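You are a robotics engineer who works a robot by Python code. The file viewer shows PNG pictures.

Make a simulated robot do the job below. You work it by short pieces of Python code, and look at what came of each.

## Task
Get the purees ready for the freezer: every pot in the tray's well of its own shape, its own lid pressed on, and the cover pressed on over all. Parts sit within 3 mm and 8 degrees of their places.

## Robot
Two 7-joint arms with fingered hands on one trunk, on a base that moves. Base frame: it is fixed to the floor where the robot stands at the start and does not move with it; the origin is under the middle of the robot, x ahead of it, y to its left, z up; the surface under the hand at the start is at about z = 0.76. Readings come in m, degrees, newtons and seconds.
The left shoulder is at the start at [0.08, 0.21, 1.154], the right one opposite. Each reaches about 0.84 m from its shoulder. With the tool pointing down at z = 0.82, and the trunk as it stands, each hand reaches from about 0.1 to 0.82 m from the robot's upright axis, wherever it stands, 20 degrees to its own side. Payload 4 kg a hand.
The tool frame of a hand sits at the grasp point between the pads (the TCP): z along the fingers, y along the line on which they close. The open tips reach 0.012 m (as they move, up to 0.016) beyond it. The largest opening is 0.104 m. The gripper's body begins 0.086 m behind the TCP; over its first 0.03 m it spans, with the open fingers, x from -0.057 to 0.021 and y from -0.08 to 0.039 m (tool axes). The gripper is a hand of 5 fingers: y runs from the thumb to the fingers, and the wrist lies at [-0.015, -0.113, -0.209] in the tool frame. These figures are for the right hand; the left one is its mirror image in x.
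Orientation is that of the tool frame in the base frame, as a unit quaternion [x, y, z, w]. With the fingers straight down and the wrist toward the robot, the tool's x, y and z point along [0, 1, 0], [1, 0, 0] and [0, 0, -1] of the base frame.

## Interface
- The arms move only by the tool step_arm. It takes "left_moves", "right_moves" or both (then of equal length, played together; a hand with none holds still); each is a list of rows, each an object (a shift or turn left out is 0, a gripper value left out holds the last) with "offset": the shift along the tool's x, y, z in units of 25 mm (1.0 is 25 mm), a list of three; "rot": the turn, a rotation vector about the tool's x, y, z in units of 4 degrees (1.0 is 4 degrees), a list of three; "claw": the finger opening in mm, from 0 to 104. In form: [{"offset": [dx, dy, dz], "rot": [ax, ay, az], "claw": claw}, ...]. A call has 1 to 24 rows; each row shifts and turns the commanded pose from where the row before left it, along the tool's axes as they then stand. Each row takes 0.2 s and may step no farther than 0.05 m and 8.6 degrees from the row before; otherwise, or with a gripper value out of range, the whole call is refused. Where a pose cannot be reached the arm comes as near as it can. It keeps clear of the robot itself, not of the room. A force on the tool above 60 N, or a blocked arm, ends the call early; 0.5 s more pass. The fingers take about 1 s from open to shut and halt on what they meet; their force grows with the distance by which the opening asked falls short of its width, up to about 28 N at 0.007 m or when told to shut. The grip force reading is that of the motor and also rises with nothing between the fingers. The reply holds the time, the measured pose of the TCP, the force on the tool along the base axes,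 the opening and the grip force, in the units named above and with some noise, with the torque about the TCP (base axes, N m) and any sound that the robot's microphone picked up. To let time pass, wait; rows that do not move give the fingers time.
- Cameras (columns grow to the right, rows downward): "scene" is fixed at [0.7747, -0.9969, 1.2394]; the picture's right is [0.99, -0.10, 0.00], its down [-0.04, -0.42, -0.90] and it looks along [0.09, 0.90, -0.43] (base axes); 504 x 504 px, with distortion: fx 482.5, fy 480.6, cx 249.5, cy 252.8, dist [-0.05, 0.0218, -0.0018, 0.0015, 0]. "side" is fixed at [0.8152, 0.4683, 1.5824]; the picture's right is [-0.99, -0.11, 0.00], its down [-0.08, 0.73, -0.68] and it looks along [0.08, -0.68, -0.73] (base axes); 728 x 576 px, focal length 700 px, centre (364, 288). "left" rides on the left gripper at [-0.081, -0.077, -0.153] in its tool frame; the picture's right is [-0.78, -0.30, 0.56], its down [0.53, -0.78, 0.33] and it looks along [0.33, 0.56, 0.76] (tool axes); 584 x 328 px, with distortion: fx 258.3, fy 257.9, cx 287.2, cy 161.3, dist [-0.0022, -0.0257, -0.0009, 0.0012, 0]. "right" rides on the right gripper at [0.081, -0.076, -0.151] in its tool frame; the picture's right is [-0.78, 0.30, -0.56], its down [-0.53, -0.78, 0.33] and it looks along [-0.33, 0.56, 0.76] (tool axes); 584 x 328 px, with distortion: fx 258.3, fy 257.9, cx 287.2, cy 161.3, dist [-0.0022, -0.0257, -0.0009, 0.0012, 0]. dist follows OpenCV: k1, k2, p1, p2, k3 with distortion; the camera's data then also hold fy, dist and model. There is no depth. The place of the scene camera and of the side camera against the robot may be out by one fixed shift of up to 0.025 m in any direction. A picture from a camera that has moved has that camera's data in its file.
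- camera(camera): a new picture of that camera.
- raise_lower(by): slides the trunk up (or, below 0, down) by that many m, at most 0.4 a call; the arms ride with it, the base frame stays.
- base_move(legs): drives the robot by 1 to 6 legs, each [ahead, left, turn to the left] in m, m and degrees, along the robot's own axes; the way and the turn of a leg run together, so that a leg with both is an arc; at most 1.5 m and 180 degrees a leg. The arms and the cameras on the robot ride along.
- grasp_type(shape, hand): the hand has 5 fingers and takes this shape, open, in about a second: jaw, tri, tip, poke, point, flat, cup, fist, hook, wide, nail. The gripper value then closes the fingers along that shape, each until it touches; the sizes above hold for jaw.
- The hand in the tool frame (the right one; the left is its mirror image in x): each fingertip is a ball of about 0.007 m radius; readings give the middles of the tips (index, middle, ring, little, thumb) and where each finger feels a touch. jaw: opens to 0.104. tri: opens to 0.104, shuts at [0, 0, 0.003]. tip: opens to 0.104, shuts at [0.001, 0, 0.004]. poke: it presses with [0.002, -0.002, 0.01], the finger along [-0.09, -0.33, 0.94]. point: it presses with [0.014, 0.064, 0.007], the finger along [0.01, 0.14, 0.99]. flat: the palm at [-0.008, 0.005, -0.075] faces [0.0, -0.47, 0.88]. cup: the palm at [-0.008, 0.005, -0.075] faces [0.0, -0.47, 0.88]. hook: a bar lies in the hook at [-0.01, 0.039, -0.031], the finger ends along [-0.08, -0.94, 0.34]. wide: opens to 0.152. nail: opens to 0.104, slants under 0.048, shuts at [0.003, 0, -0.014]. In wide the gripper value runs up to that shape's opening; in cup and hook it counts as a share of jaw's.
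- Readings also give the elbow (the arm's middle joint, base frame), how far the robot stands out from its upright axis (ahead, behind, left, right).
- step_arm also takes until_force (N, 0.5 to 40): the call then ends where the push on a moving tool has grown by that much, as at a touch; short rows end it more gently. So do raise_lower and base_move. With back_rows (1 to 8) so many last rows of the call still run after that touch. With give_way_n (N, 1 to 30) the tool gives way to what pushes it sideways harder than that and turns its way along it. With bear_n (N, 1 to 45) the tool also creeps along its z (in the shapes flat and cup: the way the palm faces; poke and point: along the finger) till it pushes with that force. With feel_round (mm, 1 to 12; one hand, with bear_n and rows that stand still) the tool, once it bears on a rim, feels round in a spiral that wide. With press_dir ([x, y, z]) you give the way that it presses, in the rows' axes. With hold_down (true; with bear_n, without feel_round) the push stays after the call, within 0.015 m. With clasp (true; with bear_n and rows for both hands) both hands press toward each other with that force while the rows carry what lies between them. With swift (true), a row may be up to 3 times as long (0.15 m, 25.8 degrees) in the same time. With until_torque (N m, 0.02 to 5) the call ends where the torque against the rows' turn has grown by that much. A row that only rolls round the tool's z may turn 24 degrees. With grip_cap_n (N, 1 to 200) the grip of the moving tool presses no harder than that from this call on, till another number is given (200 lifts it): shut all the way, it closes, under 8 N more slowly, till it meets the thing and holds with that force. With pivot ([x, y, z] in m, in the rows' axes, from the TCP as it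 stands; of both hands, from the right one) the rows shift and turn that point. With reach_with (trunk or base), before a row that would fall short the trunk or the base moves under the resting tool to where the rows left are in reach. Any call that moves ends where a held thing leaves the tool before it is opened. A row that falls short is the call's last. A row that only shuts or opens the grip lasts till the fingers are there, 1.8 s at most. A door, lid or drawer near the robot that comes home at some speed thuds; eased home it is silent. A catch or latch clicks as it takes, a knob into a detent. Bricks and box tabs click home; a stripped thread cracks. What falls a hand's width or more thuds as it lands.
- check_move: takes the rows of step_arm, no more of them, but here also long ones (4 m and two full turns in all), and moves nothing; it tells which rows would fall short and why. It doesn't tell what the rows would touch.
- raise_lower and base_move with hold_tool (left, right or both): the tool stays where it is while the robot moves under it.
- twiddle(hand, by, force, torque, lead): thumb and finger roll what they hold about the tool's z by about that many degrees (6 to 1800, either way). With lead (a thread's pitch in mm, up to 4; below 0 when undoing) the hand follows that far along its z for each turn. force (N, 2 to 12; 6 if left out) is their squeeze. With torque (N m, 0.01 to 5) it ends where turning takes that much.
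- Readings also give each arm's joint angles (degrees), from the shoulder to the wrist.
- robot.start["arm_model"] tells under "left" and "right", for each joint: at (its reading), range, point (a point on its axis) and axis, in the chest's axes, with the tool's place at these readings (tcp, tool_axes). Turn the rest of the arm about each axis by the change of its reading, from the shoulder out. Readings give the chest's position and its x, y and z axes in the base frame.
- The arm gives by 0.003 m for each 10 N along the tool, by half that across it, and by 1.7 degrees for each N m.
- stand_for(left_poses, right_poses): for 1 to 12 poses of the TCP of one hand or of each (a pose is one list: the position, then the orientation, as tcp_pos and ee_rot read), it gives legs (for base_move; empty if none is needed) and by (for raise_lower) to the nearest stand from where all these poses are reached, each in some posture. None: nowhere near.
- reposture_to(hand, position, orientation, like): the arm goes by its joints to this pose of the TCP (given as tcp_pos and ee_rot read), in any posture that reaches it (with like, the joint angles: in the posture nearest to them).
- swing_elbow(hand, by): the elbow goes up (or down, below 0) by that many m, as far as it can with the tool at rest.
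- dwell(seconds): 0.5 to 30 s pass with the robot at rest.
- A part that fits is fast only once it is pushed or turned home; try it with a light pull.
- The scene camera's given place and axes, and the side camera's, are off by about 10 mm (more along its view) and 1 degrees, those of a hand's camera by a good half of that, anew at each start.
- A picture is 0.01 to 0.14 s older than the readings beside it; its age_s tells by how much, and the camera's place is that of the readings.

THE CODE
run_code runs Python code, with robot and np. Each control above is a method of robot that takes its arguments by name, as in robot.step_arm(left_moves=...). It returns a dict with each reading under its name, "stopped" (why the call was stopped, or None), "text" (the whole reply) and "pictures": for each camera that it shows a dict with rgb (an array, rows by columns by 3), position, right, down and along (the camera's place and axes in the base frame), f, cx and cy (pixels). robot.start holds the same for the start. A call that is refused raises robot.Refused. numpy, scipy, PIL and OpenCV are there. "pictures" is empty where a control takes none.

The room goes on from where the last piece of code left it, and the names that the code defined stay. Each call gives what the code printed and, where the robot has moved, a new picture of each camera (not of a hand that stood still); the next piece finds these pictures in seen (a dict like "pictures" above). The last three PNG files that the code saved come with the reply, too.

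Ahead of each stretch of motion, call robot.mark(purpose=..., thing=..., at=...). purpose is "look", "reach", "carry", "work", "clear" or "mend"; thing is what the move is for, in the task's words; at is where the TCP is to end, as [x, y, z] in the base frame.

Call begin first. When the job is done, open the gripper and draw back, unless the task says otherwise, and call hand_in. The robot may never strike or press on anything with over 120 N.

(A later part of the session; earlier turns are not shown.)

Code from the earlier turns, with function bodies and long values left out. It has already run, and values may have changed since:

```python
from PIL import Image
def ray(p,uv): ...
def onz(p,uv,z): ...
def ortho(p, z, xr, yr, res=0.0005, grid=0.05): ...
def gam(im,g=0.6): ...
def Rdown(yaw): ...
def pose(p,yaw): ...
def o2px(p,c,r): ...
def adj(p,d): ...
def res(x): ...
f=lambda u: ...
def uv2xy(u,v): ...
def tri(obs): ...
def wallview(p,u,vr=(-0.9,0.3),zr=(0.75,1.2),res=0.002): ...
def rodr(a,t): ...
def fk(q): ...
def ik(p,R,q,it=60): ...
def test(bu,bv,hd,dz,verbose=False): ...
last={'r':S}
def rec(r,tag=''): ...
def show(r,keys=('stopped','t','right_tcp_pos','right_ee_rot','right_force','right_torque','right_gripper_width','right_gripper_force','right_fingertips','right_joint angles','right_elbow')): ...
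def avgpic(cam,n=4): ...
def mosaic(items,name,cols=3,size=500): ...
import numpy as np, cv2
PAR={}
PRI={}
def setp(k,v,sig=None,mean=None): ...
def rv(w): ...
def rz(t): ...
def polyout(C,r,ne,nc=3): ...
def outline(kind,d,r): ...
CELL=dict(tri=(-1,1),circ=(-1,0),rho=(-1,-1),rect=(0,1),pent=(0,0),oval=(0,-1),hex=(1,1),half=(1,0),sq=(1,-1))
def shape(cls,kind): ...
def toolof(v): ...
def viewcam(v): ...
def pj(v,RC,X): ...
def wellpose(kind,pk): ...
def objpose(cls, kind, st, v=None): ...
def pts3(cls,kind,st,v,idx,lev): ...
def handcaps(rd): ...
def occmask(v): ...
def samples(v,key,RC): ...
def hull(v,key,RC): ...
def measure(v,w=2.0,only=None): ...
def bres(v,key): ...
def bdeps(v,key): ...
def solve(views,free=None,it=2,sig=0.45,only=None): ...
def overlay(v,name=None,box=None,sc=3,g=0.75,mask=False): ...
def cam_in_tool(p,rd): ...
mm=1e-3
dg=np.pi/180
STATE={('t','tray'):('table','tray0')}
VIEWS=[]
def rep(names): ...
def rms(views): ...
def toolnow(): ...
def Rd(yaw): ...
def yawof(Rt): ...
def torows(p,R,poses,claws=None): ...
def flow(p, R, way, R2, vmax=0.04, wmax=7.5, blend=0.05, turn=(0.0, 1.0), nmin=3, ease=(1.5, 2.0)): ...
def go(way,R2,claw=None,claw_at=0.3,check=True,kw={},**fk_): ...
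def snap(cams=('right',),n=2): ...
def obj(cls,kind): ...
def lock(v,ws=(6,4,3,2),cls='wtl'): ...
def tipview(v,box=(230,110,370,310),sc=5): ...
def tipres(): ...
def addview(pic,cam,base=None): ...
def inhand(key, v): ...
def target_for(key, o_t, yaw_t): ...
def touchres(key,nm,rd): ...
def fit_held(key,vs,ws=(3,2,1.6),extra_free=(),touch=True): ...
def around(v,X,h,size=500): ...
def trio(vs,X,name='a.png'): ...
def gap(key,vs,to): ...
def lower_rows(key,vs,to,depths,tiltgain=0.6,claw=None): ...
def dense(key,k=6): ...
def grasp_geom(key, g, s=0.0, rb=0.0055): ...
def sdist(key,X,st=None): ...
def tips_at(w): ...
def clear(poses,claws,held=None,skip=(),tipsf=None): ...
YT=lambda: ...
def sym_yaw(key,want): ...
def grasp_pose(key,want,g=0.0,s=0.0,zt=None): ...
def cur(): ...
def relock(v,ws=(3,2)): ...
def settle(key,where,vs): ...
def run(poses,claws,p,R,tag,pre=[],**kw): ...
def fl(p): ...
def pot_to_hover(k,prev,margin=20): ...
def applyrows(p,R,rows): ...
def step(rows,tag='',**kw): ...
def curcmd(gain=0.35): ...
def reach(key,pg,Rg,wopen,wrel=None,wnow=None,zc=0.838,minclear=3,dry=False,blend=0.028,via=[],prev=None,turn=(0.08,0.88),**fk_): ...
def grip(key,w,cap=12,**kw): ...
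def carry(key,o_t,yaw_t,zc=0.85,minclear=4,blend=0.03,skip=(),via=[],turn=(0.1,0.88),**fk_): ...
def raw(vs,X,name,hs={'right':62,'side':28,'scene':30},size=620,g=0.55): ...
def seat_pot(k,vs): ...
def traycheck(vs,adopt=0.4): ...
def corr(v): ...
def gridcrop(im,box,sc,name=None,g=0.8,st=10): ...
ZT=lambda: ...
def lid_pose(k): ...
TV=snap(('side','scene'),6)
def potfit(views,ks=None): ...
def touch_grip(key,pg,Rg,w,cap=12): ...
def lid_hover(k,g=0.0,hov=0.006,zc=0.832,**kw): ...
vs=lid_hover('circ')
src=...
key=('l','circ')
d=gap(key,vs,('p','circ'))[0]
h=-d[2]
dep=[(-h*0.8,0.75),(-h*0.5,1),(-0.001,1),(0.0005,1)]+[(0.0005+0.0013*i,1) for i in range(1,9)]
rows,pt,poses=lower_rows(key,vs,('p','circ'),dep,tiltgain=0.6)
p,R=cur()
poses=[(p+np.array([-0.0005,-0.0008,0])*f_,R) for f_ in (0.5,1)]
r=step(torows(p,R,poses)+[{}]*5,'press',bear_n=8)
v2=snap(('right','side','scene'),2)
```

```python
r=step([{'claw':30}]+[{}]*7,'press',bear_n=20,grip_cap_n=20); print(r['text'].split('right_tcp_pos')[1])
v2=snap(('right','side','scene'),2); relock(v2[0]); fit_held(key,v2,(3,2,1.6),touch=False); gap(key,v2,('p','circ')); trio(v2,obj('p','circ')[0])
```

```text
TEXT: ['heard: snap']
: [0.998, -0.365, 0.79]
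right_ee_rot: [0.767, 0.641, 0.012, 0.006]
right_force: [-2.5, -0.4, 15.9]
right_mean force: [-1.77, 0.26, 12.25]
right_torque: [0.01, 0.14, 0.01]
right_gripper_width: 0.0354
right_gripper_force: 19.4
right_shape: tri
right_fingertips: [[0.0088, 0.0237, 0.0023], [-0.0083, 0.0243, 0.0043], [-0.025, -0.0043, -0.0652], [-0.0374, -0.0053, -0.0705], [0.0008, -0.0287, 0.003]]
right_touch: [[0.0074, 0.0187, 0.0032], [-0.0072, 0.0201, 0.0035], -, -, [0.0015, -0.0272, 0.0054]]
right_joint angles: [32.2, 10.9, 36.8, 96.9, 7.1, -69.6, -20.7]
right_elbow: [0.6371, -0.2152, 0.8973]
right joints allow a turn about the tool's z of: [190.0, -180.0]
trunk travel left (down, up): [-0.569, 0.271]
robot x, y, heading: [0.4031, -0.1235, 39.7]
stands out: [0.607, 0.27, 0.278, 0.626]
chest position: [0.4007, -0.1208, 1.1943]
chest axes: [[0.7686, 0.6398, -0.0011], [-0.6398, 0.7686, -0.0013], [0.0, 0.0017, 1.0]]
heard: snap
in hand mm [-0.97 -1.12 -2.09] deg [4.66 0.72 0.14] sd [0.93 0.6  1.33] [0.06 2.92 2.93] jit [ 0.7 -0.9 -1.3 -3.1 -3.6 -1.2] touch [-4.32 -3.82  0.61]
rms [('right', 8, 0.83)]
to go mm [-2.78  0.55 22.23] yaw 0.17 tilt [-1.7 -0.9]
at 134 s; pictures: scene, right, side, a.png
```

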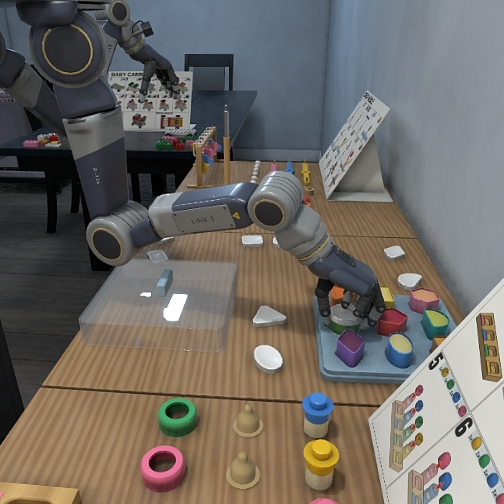

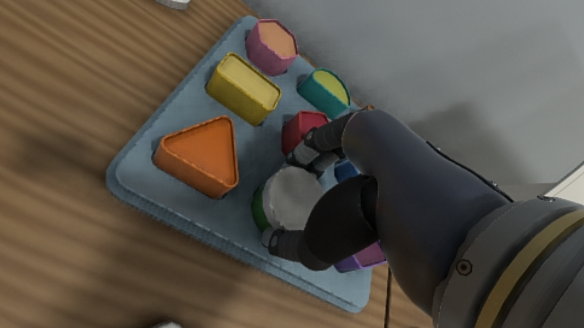

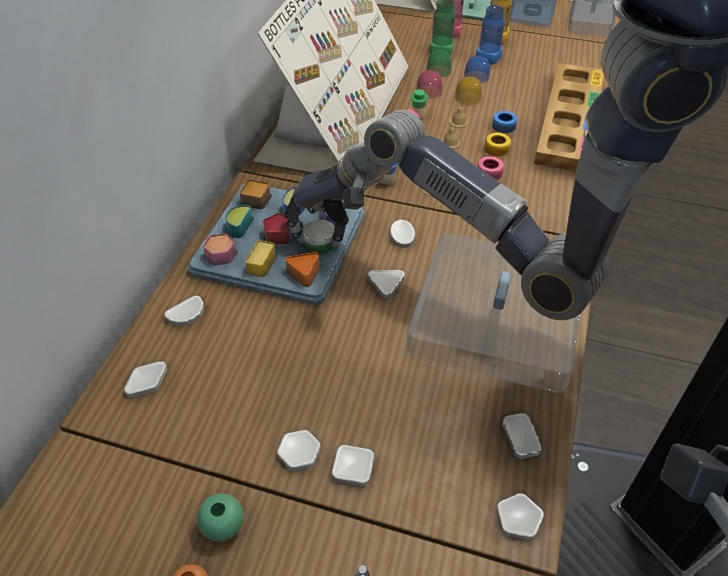

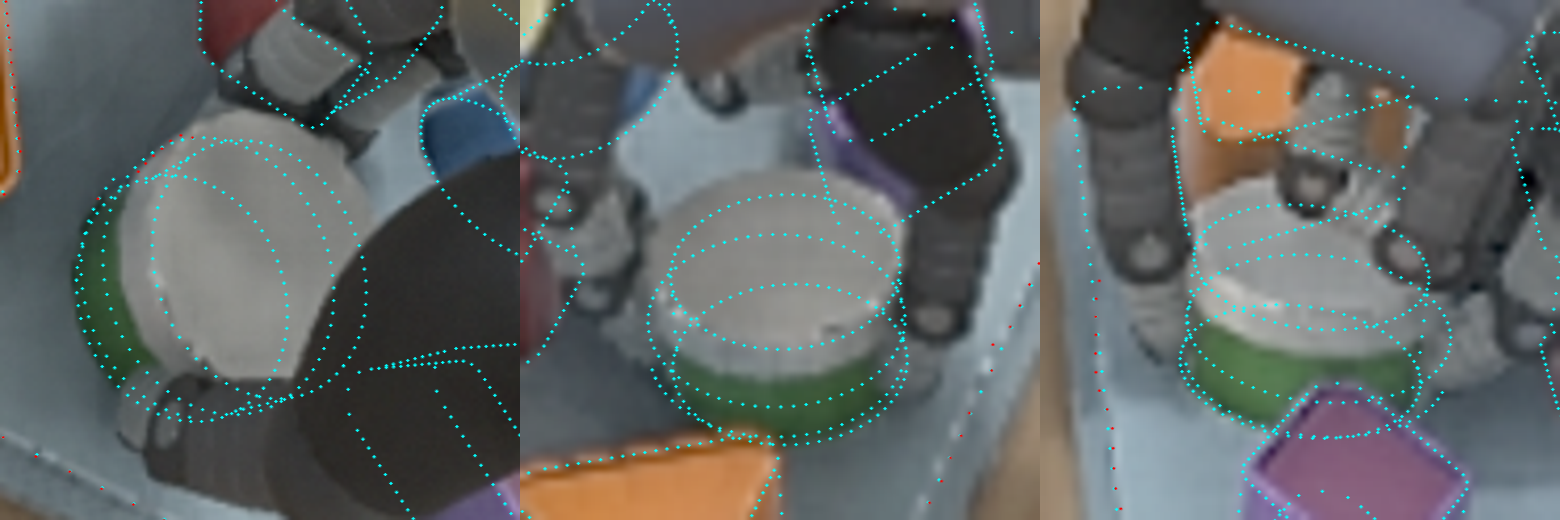

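```python
X=obj('p','circ')[0]+[0.02,0,0]
raw(v2,X,'a.png',{'right':85,'side':45,'scene':48},620)
hv=[x_ for x_ in VIEWS if x_['cam']=='scene'][-2]
Image.fromarray(np.hstack([gridcrop(hv['pic']['rgb'],(315,270,435,360),7,g=0.55),gridcrop(v2[2]['pic']['rgb'],(315,270,435,360),7,g=0.55)])).save('b.png')
print(toolof(v2[0])[1]); 
for x_ in v2: x_['skip']=[key]
traycheck(v2,5)
```

```text
[ 0.9989 -0.3641  0.7887]
tray shift mm [0.31 0.21] deg 0.08 sd [0.13 0.14 1.48]
at 134 s; pictures: a.png, b.png
```

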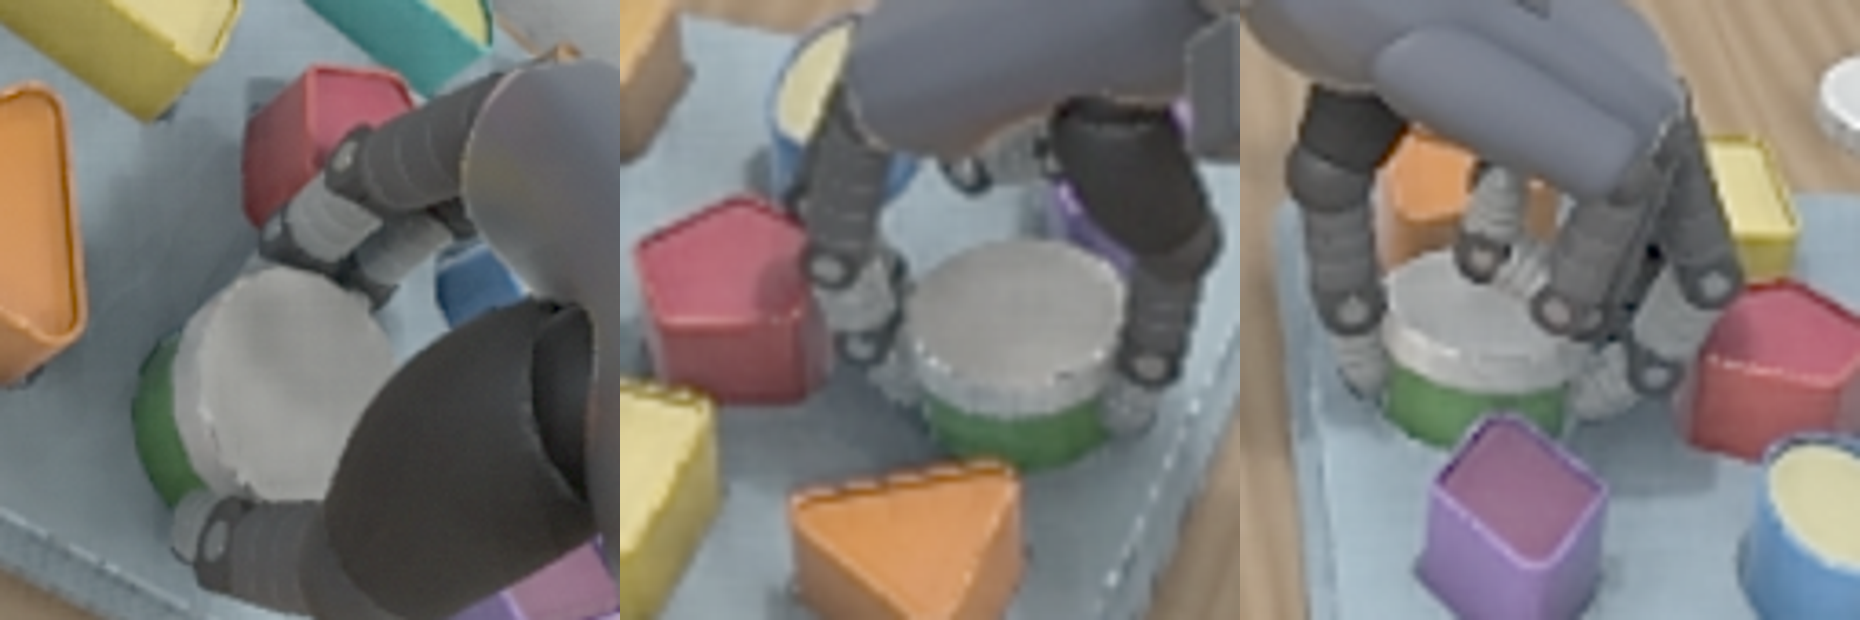

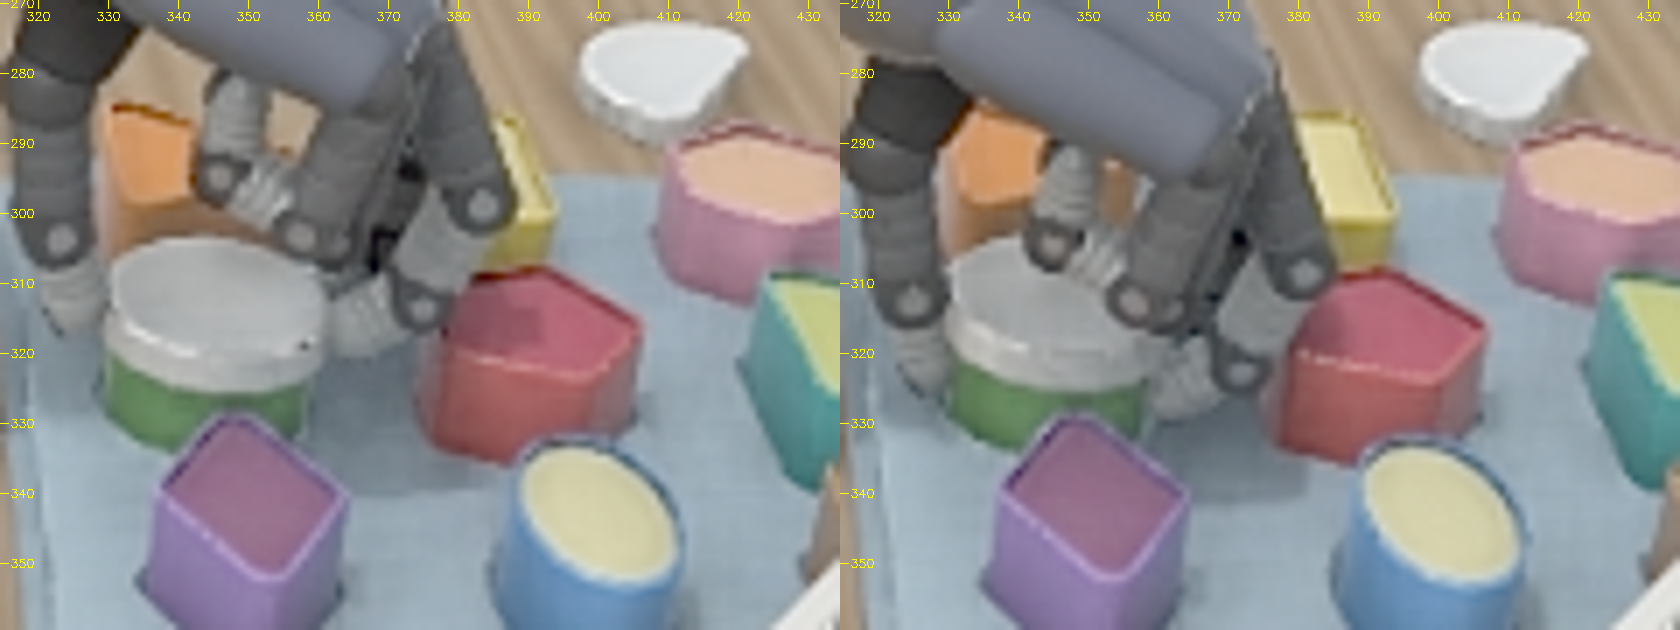

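```python
op,_=obj('p','circ'); nm='l_circ_on'; setp(nm,[op[0],op[1],0,op[2]+0.0035,0,0],[2*mm,2*mm,1e-3,3*mm,3*dg,3*dg]); STATE[key]=('free',nm)
p,R=cur(); robot.mark(purpose='clear',thing='round lid',at=fl(p+[0,0,0.025]))
zs=[0.004,0.0065,0.0095,0.0125,0.0155,0.02,0.028]; cl=[43,None,47,51,55,None,None]
r=step(torows(p,R,[(p+[-0.0008*min(1,z/0.01),0,z],R) for z in zs],cl),'out',grip_cap_n=12); print(r['right_force'],r.get('right_touch'),r['right_tcp_pos'])
key=('l','tri'); pg,Rg,w=lid_pose('tri')
reach(key,pg+[0,0,0.006],Rg,w+22,wnow=55,zc=0.834)
TV=snap(('side','scene'),5); traycheck(TV,0.6)
def lidcheck(ks,views):
    for w_ in (2.5,2,1.6):
        for x_ in views: measure(x_,w_,only=[('l',k) for k in ks])
        sd=solve(views,[STATE[('l',k)][1] for k in ks],only=[('l',k) for k in ks])
    for k in ks:
        R,o,h,_=objpose('l',k,STATE[('l',k)]); ow,yw=obj('w',k); per=2*np.pi/{'tri':3,'pent':5,'hex':6,'sq':4,'half':1,'circ':3600}.get(k,2)
        print('lid',k,'off well mm',((o-ow)[:2]*1000).round(1),'top over rim',round((o[2]-obj('p',k)[0][2])*1000,2),'yaw',round(np.degrees((np.arctan2(R[1,0],R[0,0])-yw+per/2)%per-per/2),1),'tilt',np.degrees(R[:2,2]).round(1))
lidcheck(['circ'],TV); potfit(TV,[k for k in CELL if k!='circ'])
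Image.fromarray(np.hstack([overlay(TV[0],None,(185,175,370,305),4.5),cv2.resize(overlay(TV[1],None,(305,275,465,388),5),(828,585))])).save('b.png')
Image.fromarray(around(last['hv'],obj(*key)[0],70,700)).save('a.png')
```

```text
[-0.2, -0.4, 0.7] None [0.998, -0.3653, 0.8101]
  seen-cmd deg [ 0.18 -0.29 -0.04]
clear {'l_circ': -0.4, 'p_circ': 3.3, 'p_pent': 7.7, 'l_tri': 7.9}
Traceback (most recent call last):
  File "code44", line 7, in <module>
    reach(key,pg+[0,0,0.006],Rg,w+22,wnow=55,zc=0.834)
    ~~~~~^^^^^^^^^^^^^^^^^^^^^^^^^^^^^^^^^^^^^^^^^^^^^
  File "code25", line 23, in reach
    c=clear([(p,R)]+poses,[w0]+claws,skip=[prev] if prev else []); print('clear',c); assert min(c.values())>minclear
                                                                                            ^^^^^^^^^^^^^^^^^^^^^^^^
AssertionError
at 135 s; pictures: scene, right, side
```

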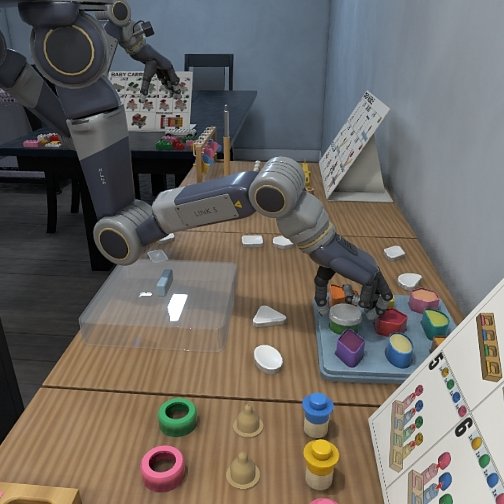

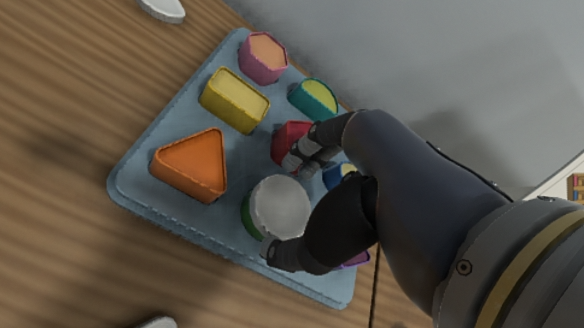

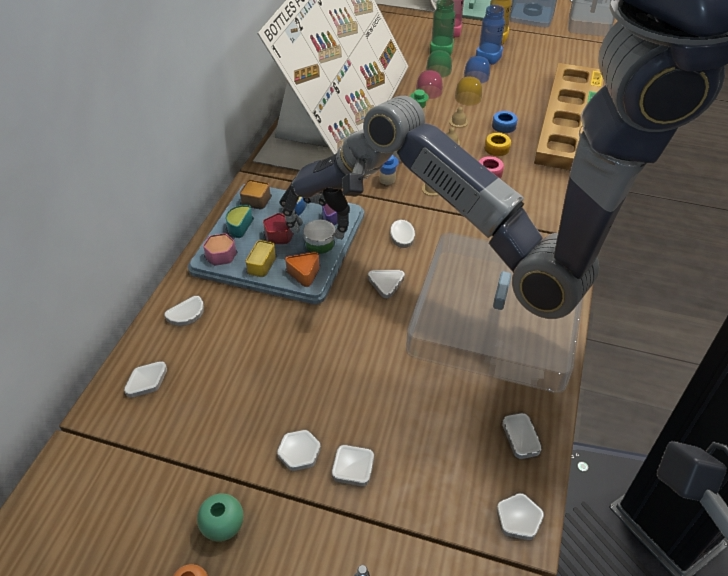

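```python
def lidcheck(ks,views):
    for w_ in (2.5,2,1.6):
        for x_ in views: measure(x_,w_,only=[('l',k) for k in ks])
        sd=solve(views,[STATE[('l',k)][1] for k in ks],only=[('l',k) for k in ks])
    for k in ks:
        R,o,h,_=objpose('l',k,STATE[('l',k)]); ow,yw=obj('w',k); per=2*np.pi/{'tri':3,'pent':5,'hex':6,'sq':4,'half':1,'circ':3600}.get(k,2)
        print('lid',k,'off well mm',((o-ow)[:2]*1000).round(1),'top over rim',round((o[2]-obj('p',k)[0][2])*1000,2),'yaw',round(np.degrees((np.arctan2(R[1,0],R[0,0])-yw+per/2)%per-per/2),1),'tilt',np.degrees(R[:2,2]).round(1))
hv=last['hv']; hv['near']=[('l','circ')]; TV=[hv]+snap(('side','scene'),4); traycheck(TV,0.6); lidcheck(['circ'],TV)
Rt,pt=toolof(hv)
def toolplane(v,xt,name=None):
    ys=np.arange(-0.07,0.09,0.0002); zs=np.arange(-0.11,0.03,0.0002); Z,Y=np.meshgrid(zs,ys,indexing='ij')
    uv=pj(v,viewcam(v),pt+np.stack([np.full_like(Y,xt),Y,Z],-1)@Rt.T).astype(np.float32); im=cv2.remap(gam(v['pic']['rgb'],0.6),uv[...,0],uv[...,1],cv2.INTER_CUBIC)
    for y in np.arange(-0.06,0.09,0.02): c=int((y+0.07)/0.0002); cv2.line(im,(c,0),(c,700),(255,255,0),1); cv2.putText(im,'%d'%round(y*1000),(c+2,12),0,0.45,(255,255,0),1)
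    for z in np.arange(-0.1,0.03,0.02): c=int((z+0.11)/0.0002); cv2.line(im,(0,c),(800,c),(255,255,0),1); cv2.putText(im,'%d'%round(z*1000),(2,c-2),0,0.45,(255,255,0),1)
    return im
Image.fromarray(np.hstack([toolplane(TV[1],0.009),toolplane(TV[2],-0.009)])).save('a.png'); print(last['r']['right_fingertips'])
trio(TV,obj('l','circ')[0],'b.png')
```

```text
tray shift mm [0.35 0.2 ] deg 0.13 sd [0.12 0.14 1.41]
lid circ off well mm [0.3 0.4] top over rim 4.37 yaw 0.0 tilt [-0.9  0.2]
[[0.0089, 0.0353, 0.0042], [-0.0089, 0.0358, 0.0049], [-0.0249, -0.0077, -0.0545], [-0.0359, -0.0078, -0.0629], [0.0001, -0.0364, 0.0027]]
at 135 s; pictures: a.png, b.png
```

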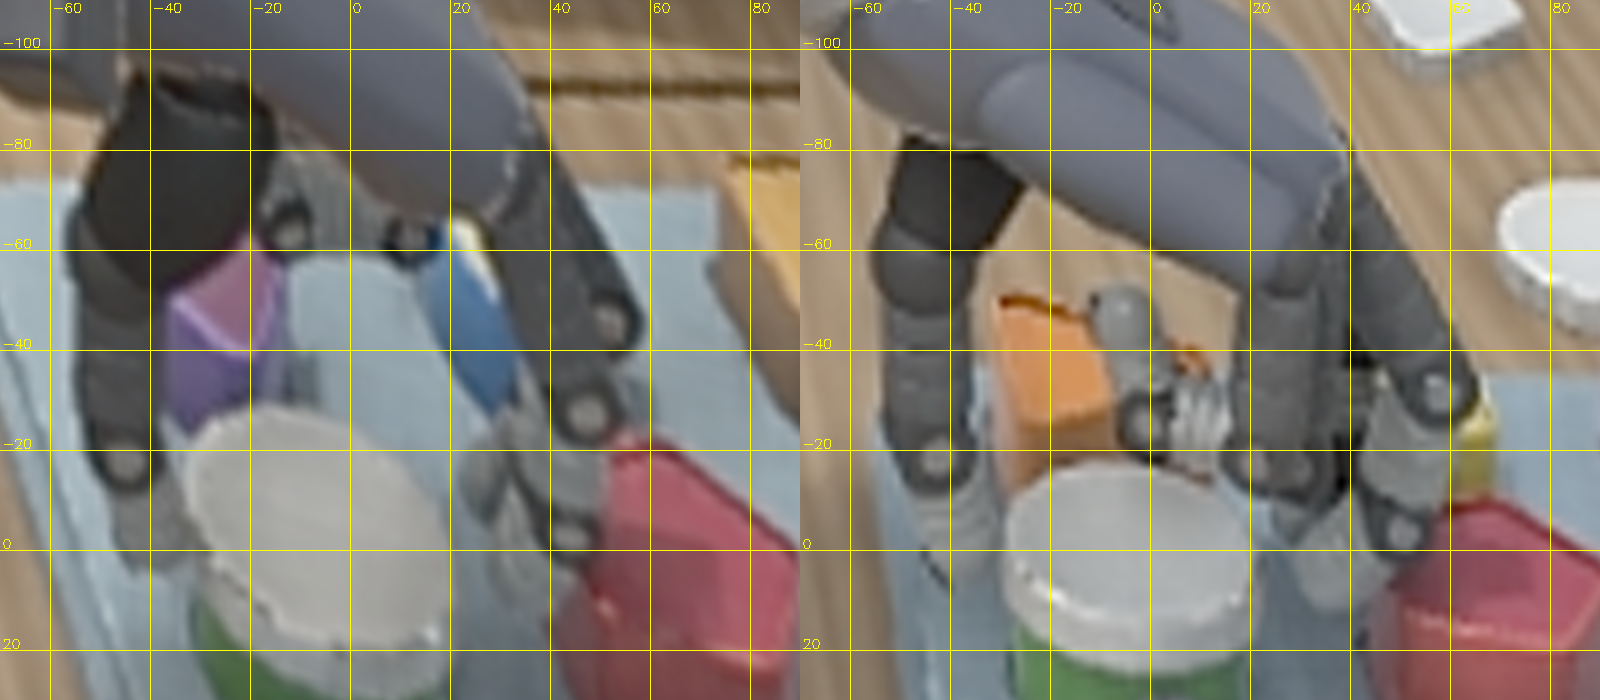

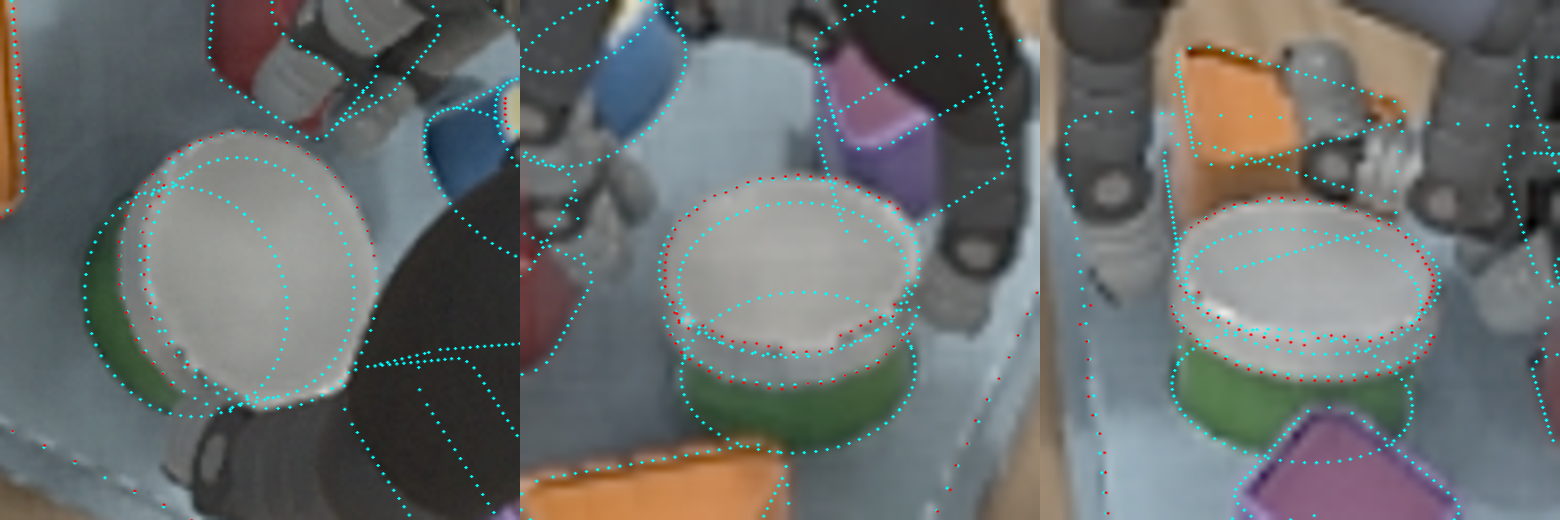

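```python
i0=src.index("def handcaps(rd):"); i1=src.index("PALM=")
src=src[:i0]+'''def handcaps(rd):
    tips=np.array(rd['right_fingertips']); C=[]
    for i,m in enumerate([(0.011,0.024,-0.075),(-0.009,0.028,-0.077),(-0.028,0.024,-0.08),(-0.046,0.016,-0.087)]):
        m=np.array(m); t=tips[i]
        if t[2]<-0.035: pip=np.array([t[0],0.026,-0.036]); dip=np.array([t[0],0.003,-0.039])
        else: k=np.clip((0.058-t[1])/0.022,0,1.6); dip=t+[0,0.004+0.007*k,-0.017+0.004*k]; pip=t+[0,0.002+0.015*k,-0.043+0.005*k]
        C+=[(m,pip,0.011,0.0105),(pip,dip,0.0105,0.0098),(dip,t,0.0098,0.008)]
    tb=np.array([0.004,-0.044,-0.09]); tm=tips[4]+[0.001,-0.006*np.clip((0.058+tips[4][1])/0.02,0,1.3)+0.001,-0.022]; C+=[(tb,tm,0.014,0.0105),(tm,tips[4],0.0105,0.0083)]; return C
'''+src[i1:]
exec(src); open('fit.py','w').write(src)
def lid_pick(k,prev,wrel=None,wnow=None,margin=20,**kw):
    key=('l',k); pg,Rg,w=lid_pose(k)
    if wrel is None and prev is not None: wrel=None
    reach(key,pg+[0,0,0.006],Rg,w+margin,wrel=wrel,wnow=wnow,prev=prev,zc=0.836,**kw)
    vg=touch_grip(key,pg,Rg,w); rr=last['r']
    Image.fromarray(around(vg[0],toolof(vg[0])[1],62,520)).save('b.png')
    assert abs(rr['right_gripper_width']*1000-w)<5 and sum(t is not None for t in rr['right_touch'])==3
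    return vg
vg=lid_pick('tri',('l','circ'),wnow=57,margin=22)
vs=lid_hover('tri')
```

```text
seen-cmd deg [-0.07  0.11  0.04]
clear {'p_circ': 4.6, 'p_pent': 5.6, 'l_tri': 7.9, 'c_cover': 15.2}
reach rows 7 t 137.3 elbow [ 0.476 -0.266  0.922] chest z 1.1946 F [-0.3, -0.2, 0.0] joints [22.0, -21.0, 23.0, 118.0, -6.0, -63.0, 23.0]
  landed mm [-0.2 -0.2 -0.7] deg [-0.35 -0.02 -0.02] reading [-0.9 -0.1  1.6]
STOPPED: stopped in row 5 (right hand): the force on the tool changed by as much as was asked; the 
touch at [-0.5 -0.4  0.6] [0.8, 0.3, 2.3] [None, None, None, None, [0.0041, -0.0479, 0.0113]]
width 0.044 expected 46.1 force 12.2 touch [[0.006, 0.0224, 0.0053], [-0.0046, 0.0251, 0.0092], None, None, [0.0003, -0.0279, 0.003]]
in hand mm [-6.45  1.04 -1.53] deg [-5.32  0.43  1.36] sd [0.25 0.34 0.49] [0.78 0.81 0.87] jit [-0.1 -1.  -0.5 -1.2 -2.4 -0.5] touch [0.2  0.26 0.69]
rms [('right', 41, 1.14)]
  seen-cmd deg [-0.12 -0.36 -0.04]
clear {'p_rect': 15.8, 'l_circ': 18.3, 'c_cover': 22.4, 'p_circ': 22.8}
carry rows 8 t 142.3 elbow [ 0.635 -0.209  0.895] chest z 1.1946 F [0.4, 0.9, 1.7] joints [24.0, 12.0, 33.0, 102.0, 2.0, -74.0, -14.0]
  landed mm [-2.5 -0.3 -0.9] deg [-0.09 -0.03 -0.13] reading [-3.1 -1.4 -1. ]
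width 0.0425 12.5 [[0.0075, 0.0221, 0.0057], [-0.0062, 0.0229, 0.0068], None, None, [-0.0002, -0.0266, 0.0028]]
in hand mm [-6.08  0.46 -3.52] deg [0.49 1.27 4.5 ] sd [0.25 0.19 0.28] [0.66 0.52 0.75] jit [-0.6  0.   0.5  3.4 -2.4  0.9] touch [-0.51  0.18 -0.04]
rms [('right', 45, 0.65), ('side', 69, 0.55), ('scene', 63, 0.38)]
to go mm [ 2.6   0.87 -3.36] yaw -5.71 tilt [ 3.08 -1.03]
at 142 s; pictures: scene, right, side, b.png, a.png
```

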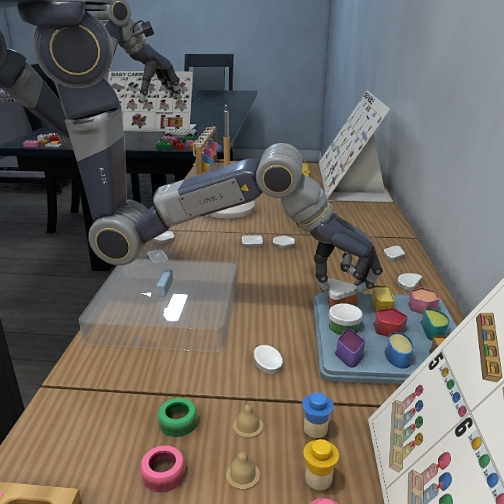

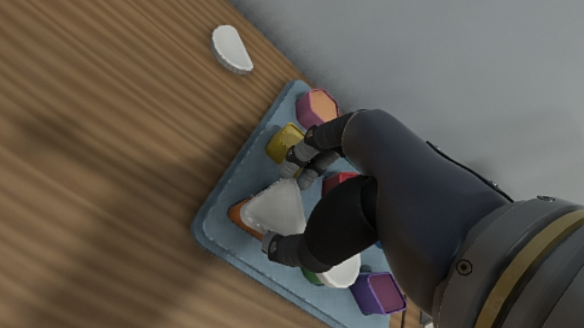

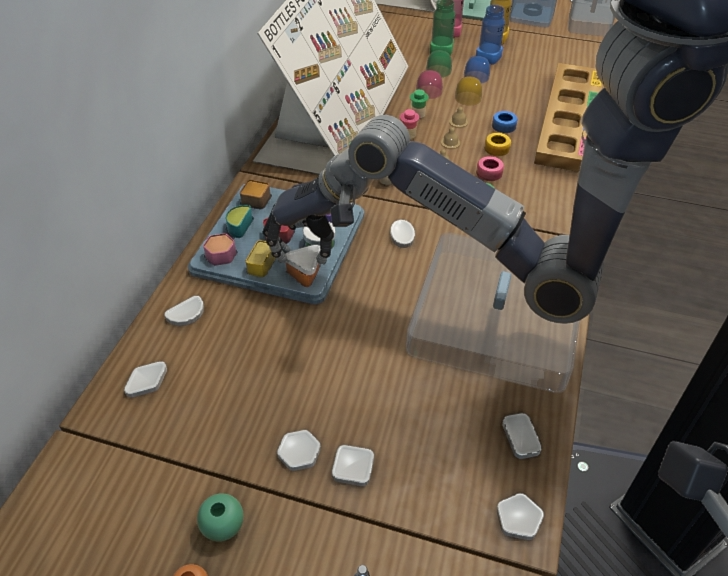

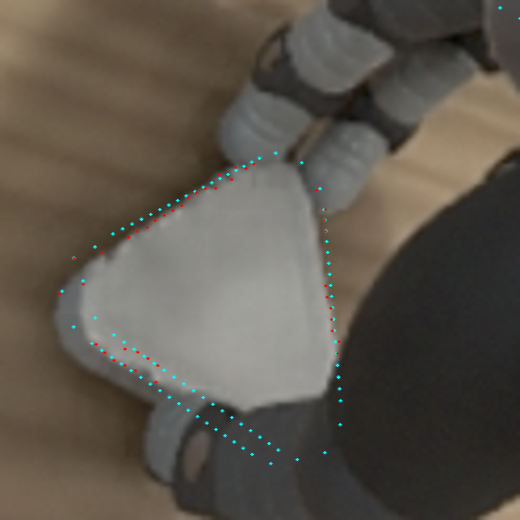

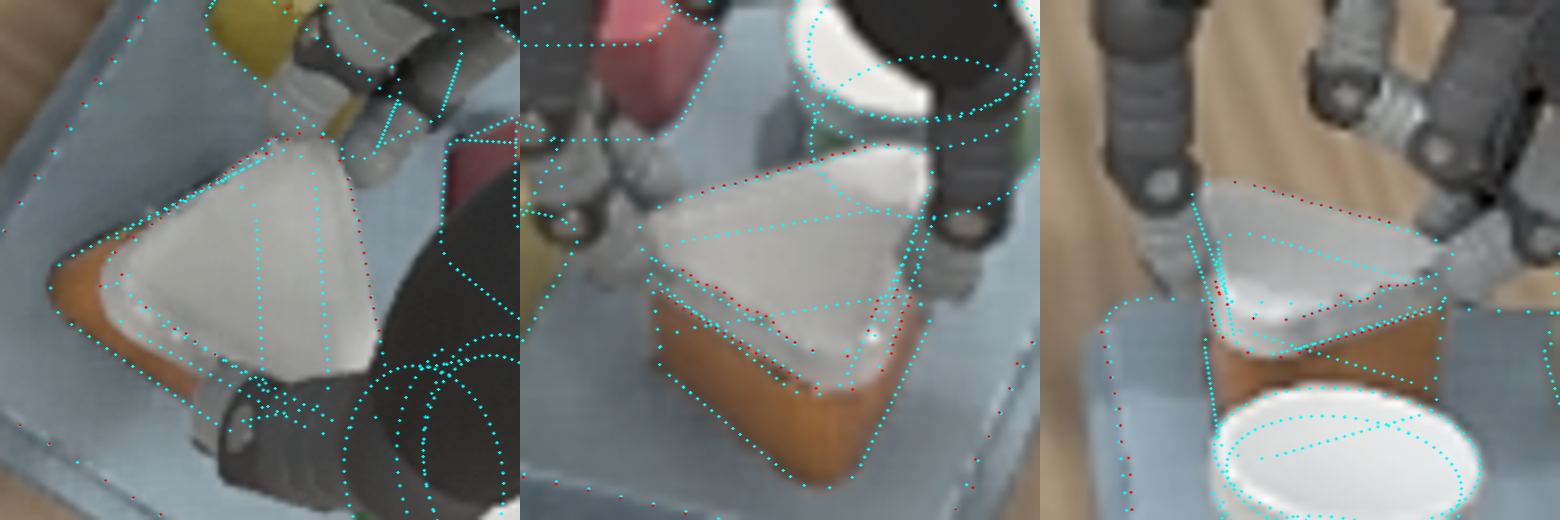

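```python
def lower_lid(k,vs,tiltgain=0.8,up=0.0):
    key=('l',k); d=gap(key,vs,('p',k))[0]; h=-d[2]
    dep=([(-h-up,0.5),(-h-up*0.5,0.9)] if up else [(-h*0.85,0.7)])+[(-max(h*0.6,0.003),1),(-0.0018,1)]+[(-0.0018+0.0014*i,1) for i in range(1,8)]
    rows,pt,poses=lower_rows(key,vs,('p',k),dep,tiltgain=tiltgain)
    r=step(rows,'lid',until_force=4); print(r['right_force'],r.get('right_touch'))
    return look_lid(k)
def look_lid(k,ws=(3,2,1.6)):
    key=('l',k); v2=snap(('right','side','scene'),2); relock(v2[0]); fit_held(key,v2,ws,touch=False); last['gap']=gap(key,v2,('p',k)); trio(v2,obj('p',k)[0]); return v2
key=('l','tri'); nm=STATE[key][1]; PRI[nm]=(PAR[nm].copy(),np.array([2*mm,2*mm,4*dg,1.5*mm,3*dg,3*dg]))
fit_held(key,vs,(2,1.6),touch=False)
v2=lower_lid('tri',vs,up=0.002)
```

```text
in hand mm [-6.38  0.55 -3.69] deg [2.06 1.03 2.75] sd [0.21 0.19 0.29] [0.6  0.49 0.67] jit [-0.6  0.1  0.6  3.6 -1.6  0.5] touch [-0.73  0.8  -0.3 ]
rms [('right', 51, 0.61), ('side', 67, 0.47), ('scene', 64, 0.47)]
to go mm [ 2.62  0.78 -3.28] yaw -7.25 tilt [ 1.4  -0.66]
to go mm [ 2.62  0.78 -3.28] yaw -7.25 tilt [ 1.4  -0.66]
STOPPED: stopped in row 8 (right hand): the force on the tool changed by as much as was asked; the 
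[0.6, 1.1, 0.0] [[0.0078, 0.0233, 0.0048], [-0.0059, 0.0229, 0.007], None, None, [0.0004, -0.0274, 0.0027]]
in hand mm [-6.2   0.58 -3.75] deg [2.53 1.47 2.92] sd [0.21 0.18 0.3 ] [0.59 0.5  0.66] jit [ 0.  -0.9  0.4  2.7 -0.4  0.8] touch [0.06 0.68 0.66]
rms [('right', 50, 0.53), ('side', 69, 0.43), ('scene', 69, 0.46)]
to go mm [-2.15  0.16  0.5 ] yaw -0.82 tilt [ 0.47 -0.79]
at 144 s; pictures: scene, right, side, a.png
```

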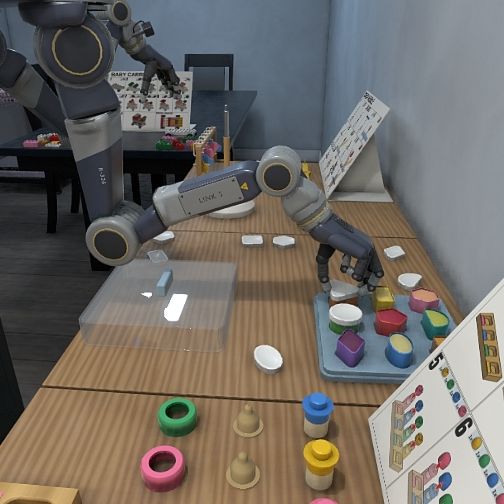

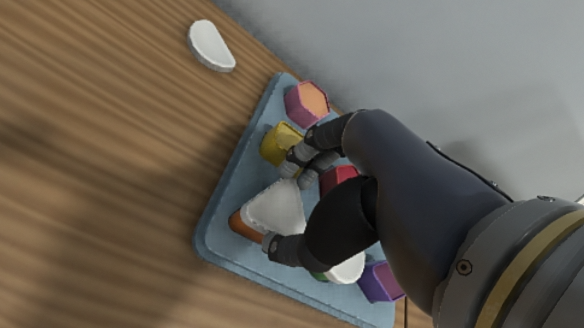

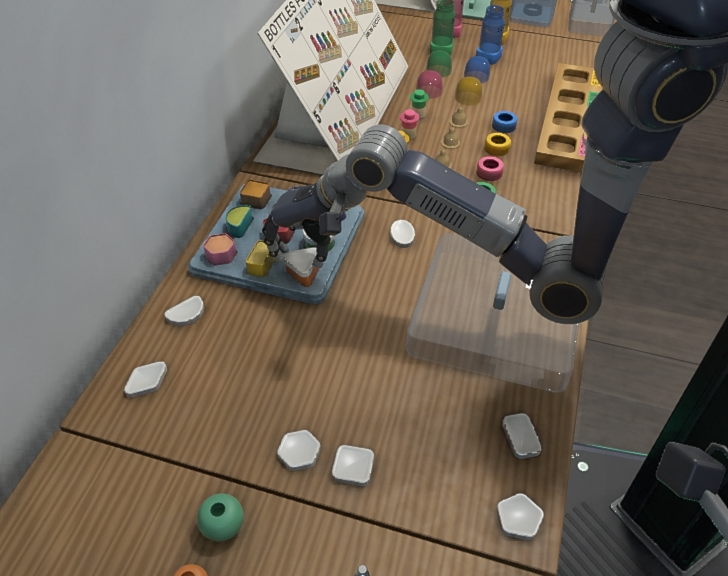

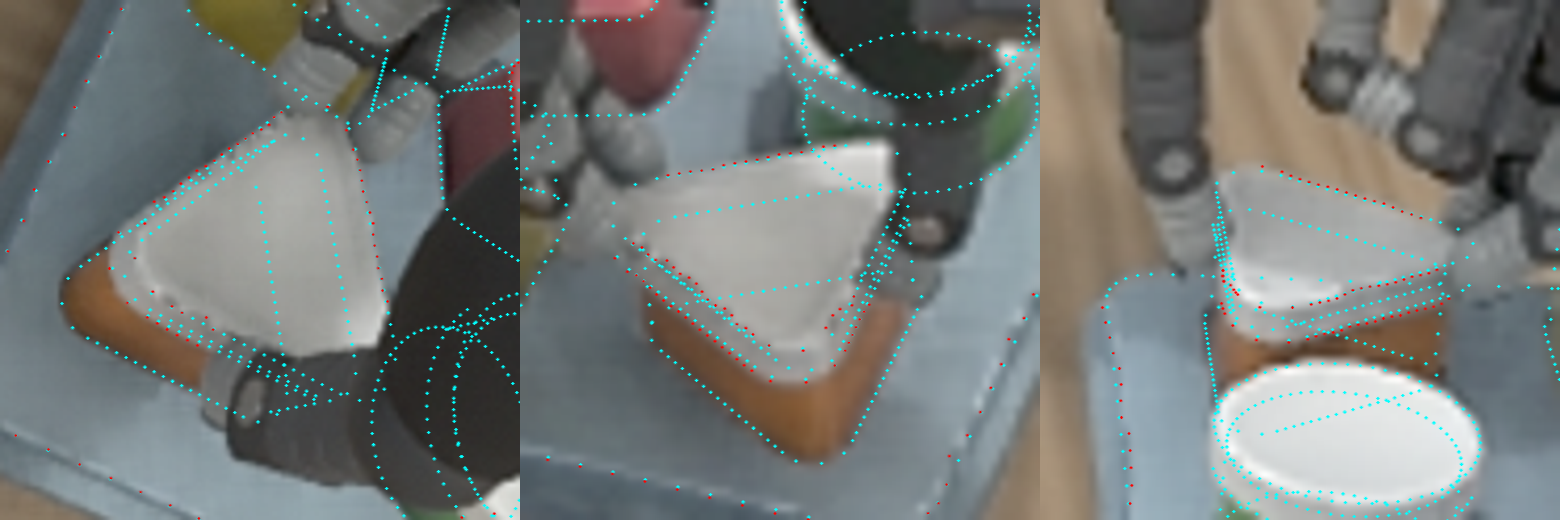

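```python
def slide_lid(k,gain=1.0,bear=5,n=4):
    d,dy,Ro,ob=last['gap']; p,R=cur(); m=max(2,int(np.ceil(np.linalg.norm(d[:2])/0.0008))); poses=[]
    for f_ in np.arange(1,m+1)/m*gain:
        Rw=rz(0 if k=='circ' else dy*f_*0.7); poses.append((ob+np.r_[d[:2]*f_,0]+Rw@(p-ob),Rw@R))
    r=step(torows(p,R,poses)+[{}]*n,'slide',bear_n=bear); print(r['right_force'],r.get('right_touch')); return look_lid(k)
robot.mark(purpose='work',thing='press the three-sided lid on',at=fl(cur()[0]-[0,0,0.006]))
v2=slide_lid('tri')
```

```text
[0.1, -0.5, 4.4] [[0.0063, 0.0222, 0.0048], [-0.0058, 0.0225, 0.009], None, None, [-0.0001, -0.0268, 0.0045]]
in hand mm [-6.81  0.71 -3.77] deg [1.08 0.29 2.57] sd [0.24 0.19 0.33] [0.65 0.56 0.73] jit [-0.1  0.7  0.3  4.1 -2.4  0.2] touch [-1.02  0.5  -0.6 ]
rms [('right', 51, 0.62), ('side', 73, 0.42), ('scene', 53, 0.39)]
to go mm [ 0.05 -0.31  3.97] yaw 1.24 tilt [-0.13  0.65]
at 146 s; pictures: scene, right, side, a.png
```

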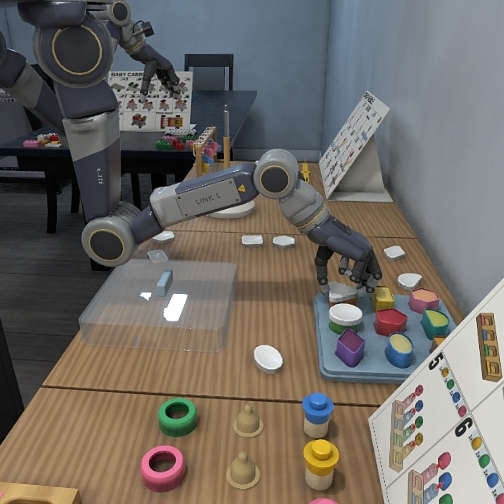

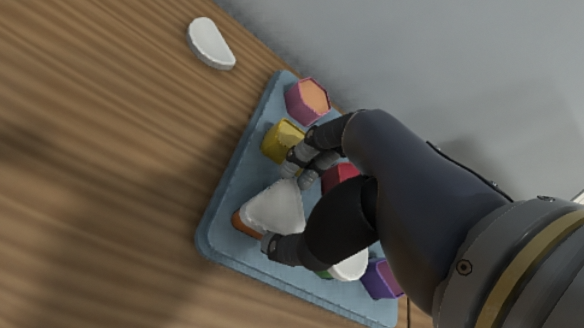

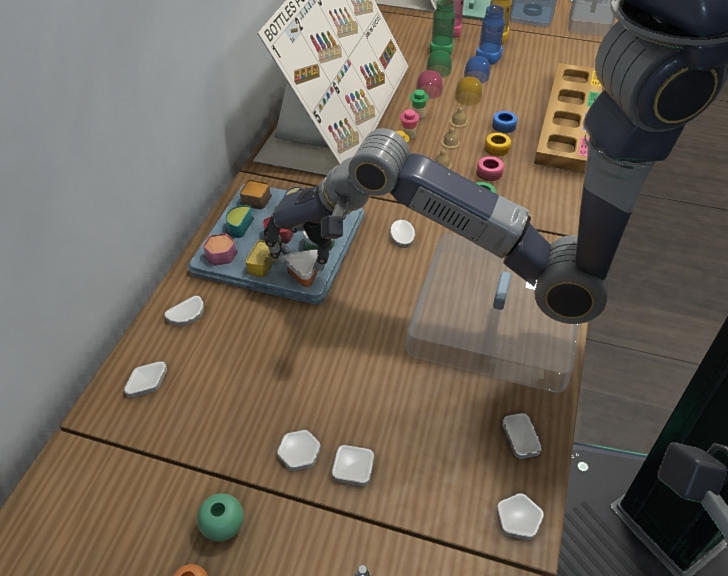

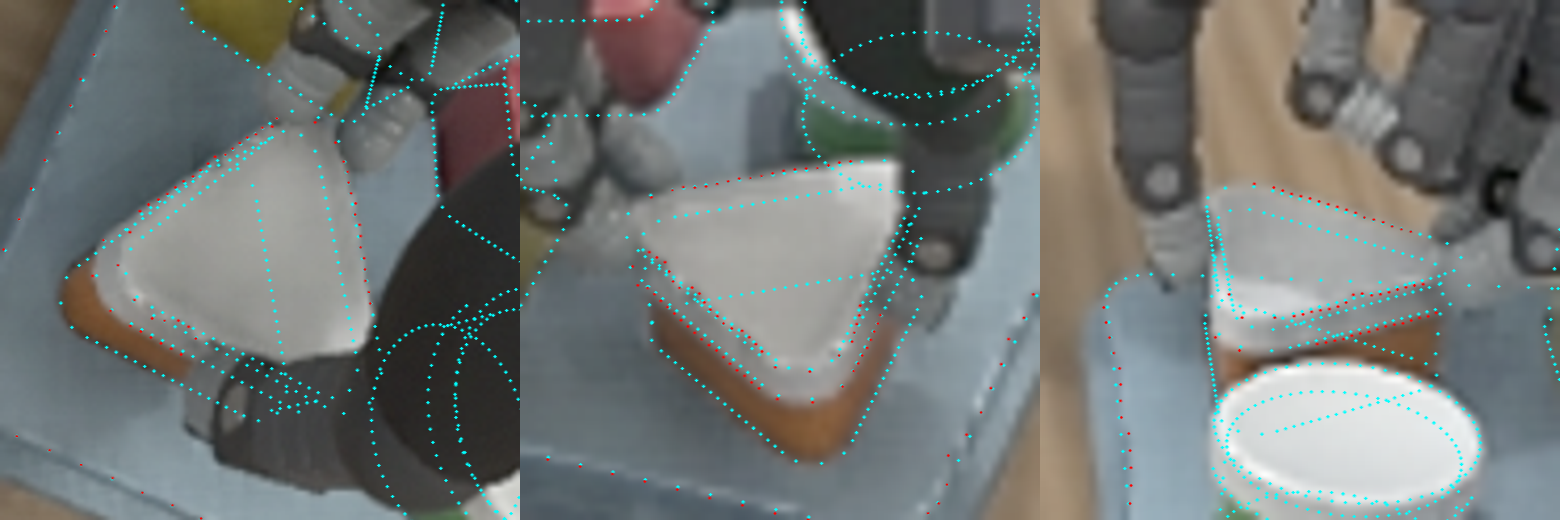

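```python
def press_lid(k,stroke=0.0075,F=13,cap=20):
    p,R=cur(); w=last['r']['right_gripper_width']*1000; n=6
    r=step(torows(p,R,[(p-[0,0,stroke*i/n],R) for i in range(1,n+1)],[max(0,w-14)]+[None]*(n-1)),'press',until_force=F,grip_cap_n=cap)
    print('F',r['right_force'],'dz',round((r['right_tcp_pos'][2]-p[2])*1000,1),'width',r['right_gripper_width'],r['right_gripper_force'],r.get('right_touch'),'t',r['t']); return 'snap' in r['text']
print(press_lid('tri'))
v2=look_lid('tri',(4,3,2,1.6))
```

```text
TEXT: ['heard: snap']
F [-0.3, -0.5, 15.1] dz 0.4 width 0.0398 19.5 [[0.0069, 0.0225, 0.0047], [-0.0055, 0.023, 0.0076], None, None, [-0.0005, -0.0283, 0.0024]] t 147.5
True
in hand mm [-7.12  0.69 -2.74] deg [2.1  0.48 2.96] sd [0.24 0.19 0.33] [0.66 0.56 0.74] jit [-0.8 -1.   1.4  3.4 -0.8  0.3] touch [-0.39  1.19  0.65]
rms [('right', 51, 0.55), ('side', 71, 0.42), ('scene', 53, 0.38)]
to go mm [-0.08 -0.4   4.11] yaw 0.26 tilt [-0.41  0.38]
at 148 s; pictures: scene, side, a.png
```

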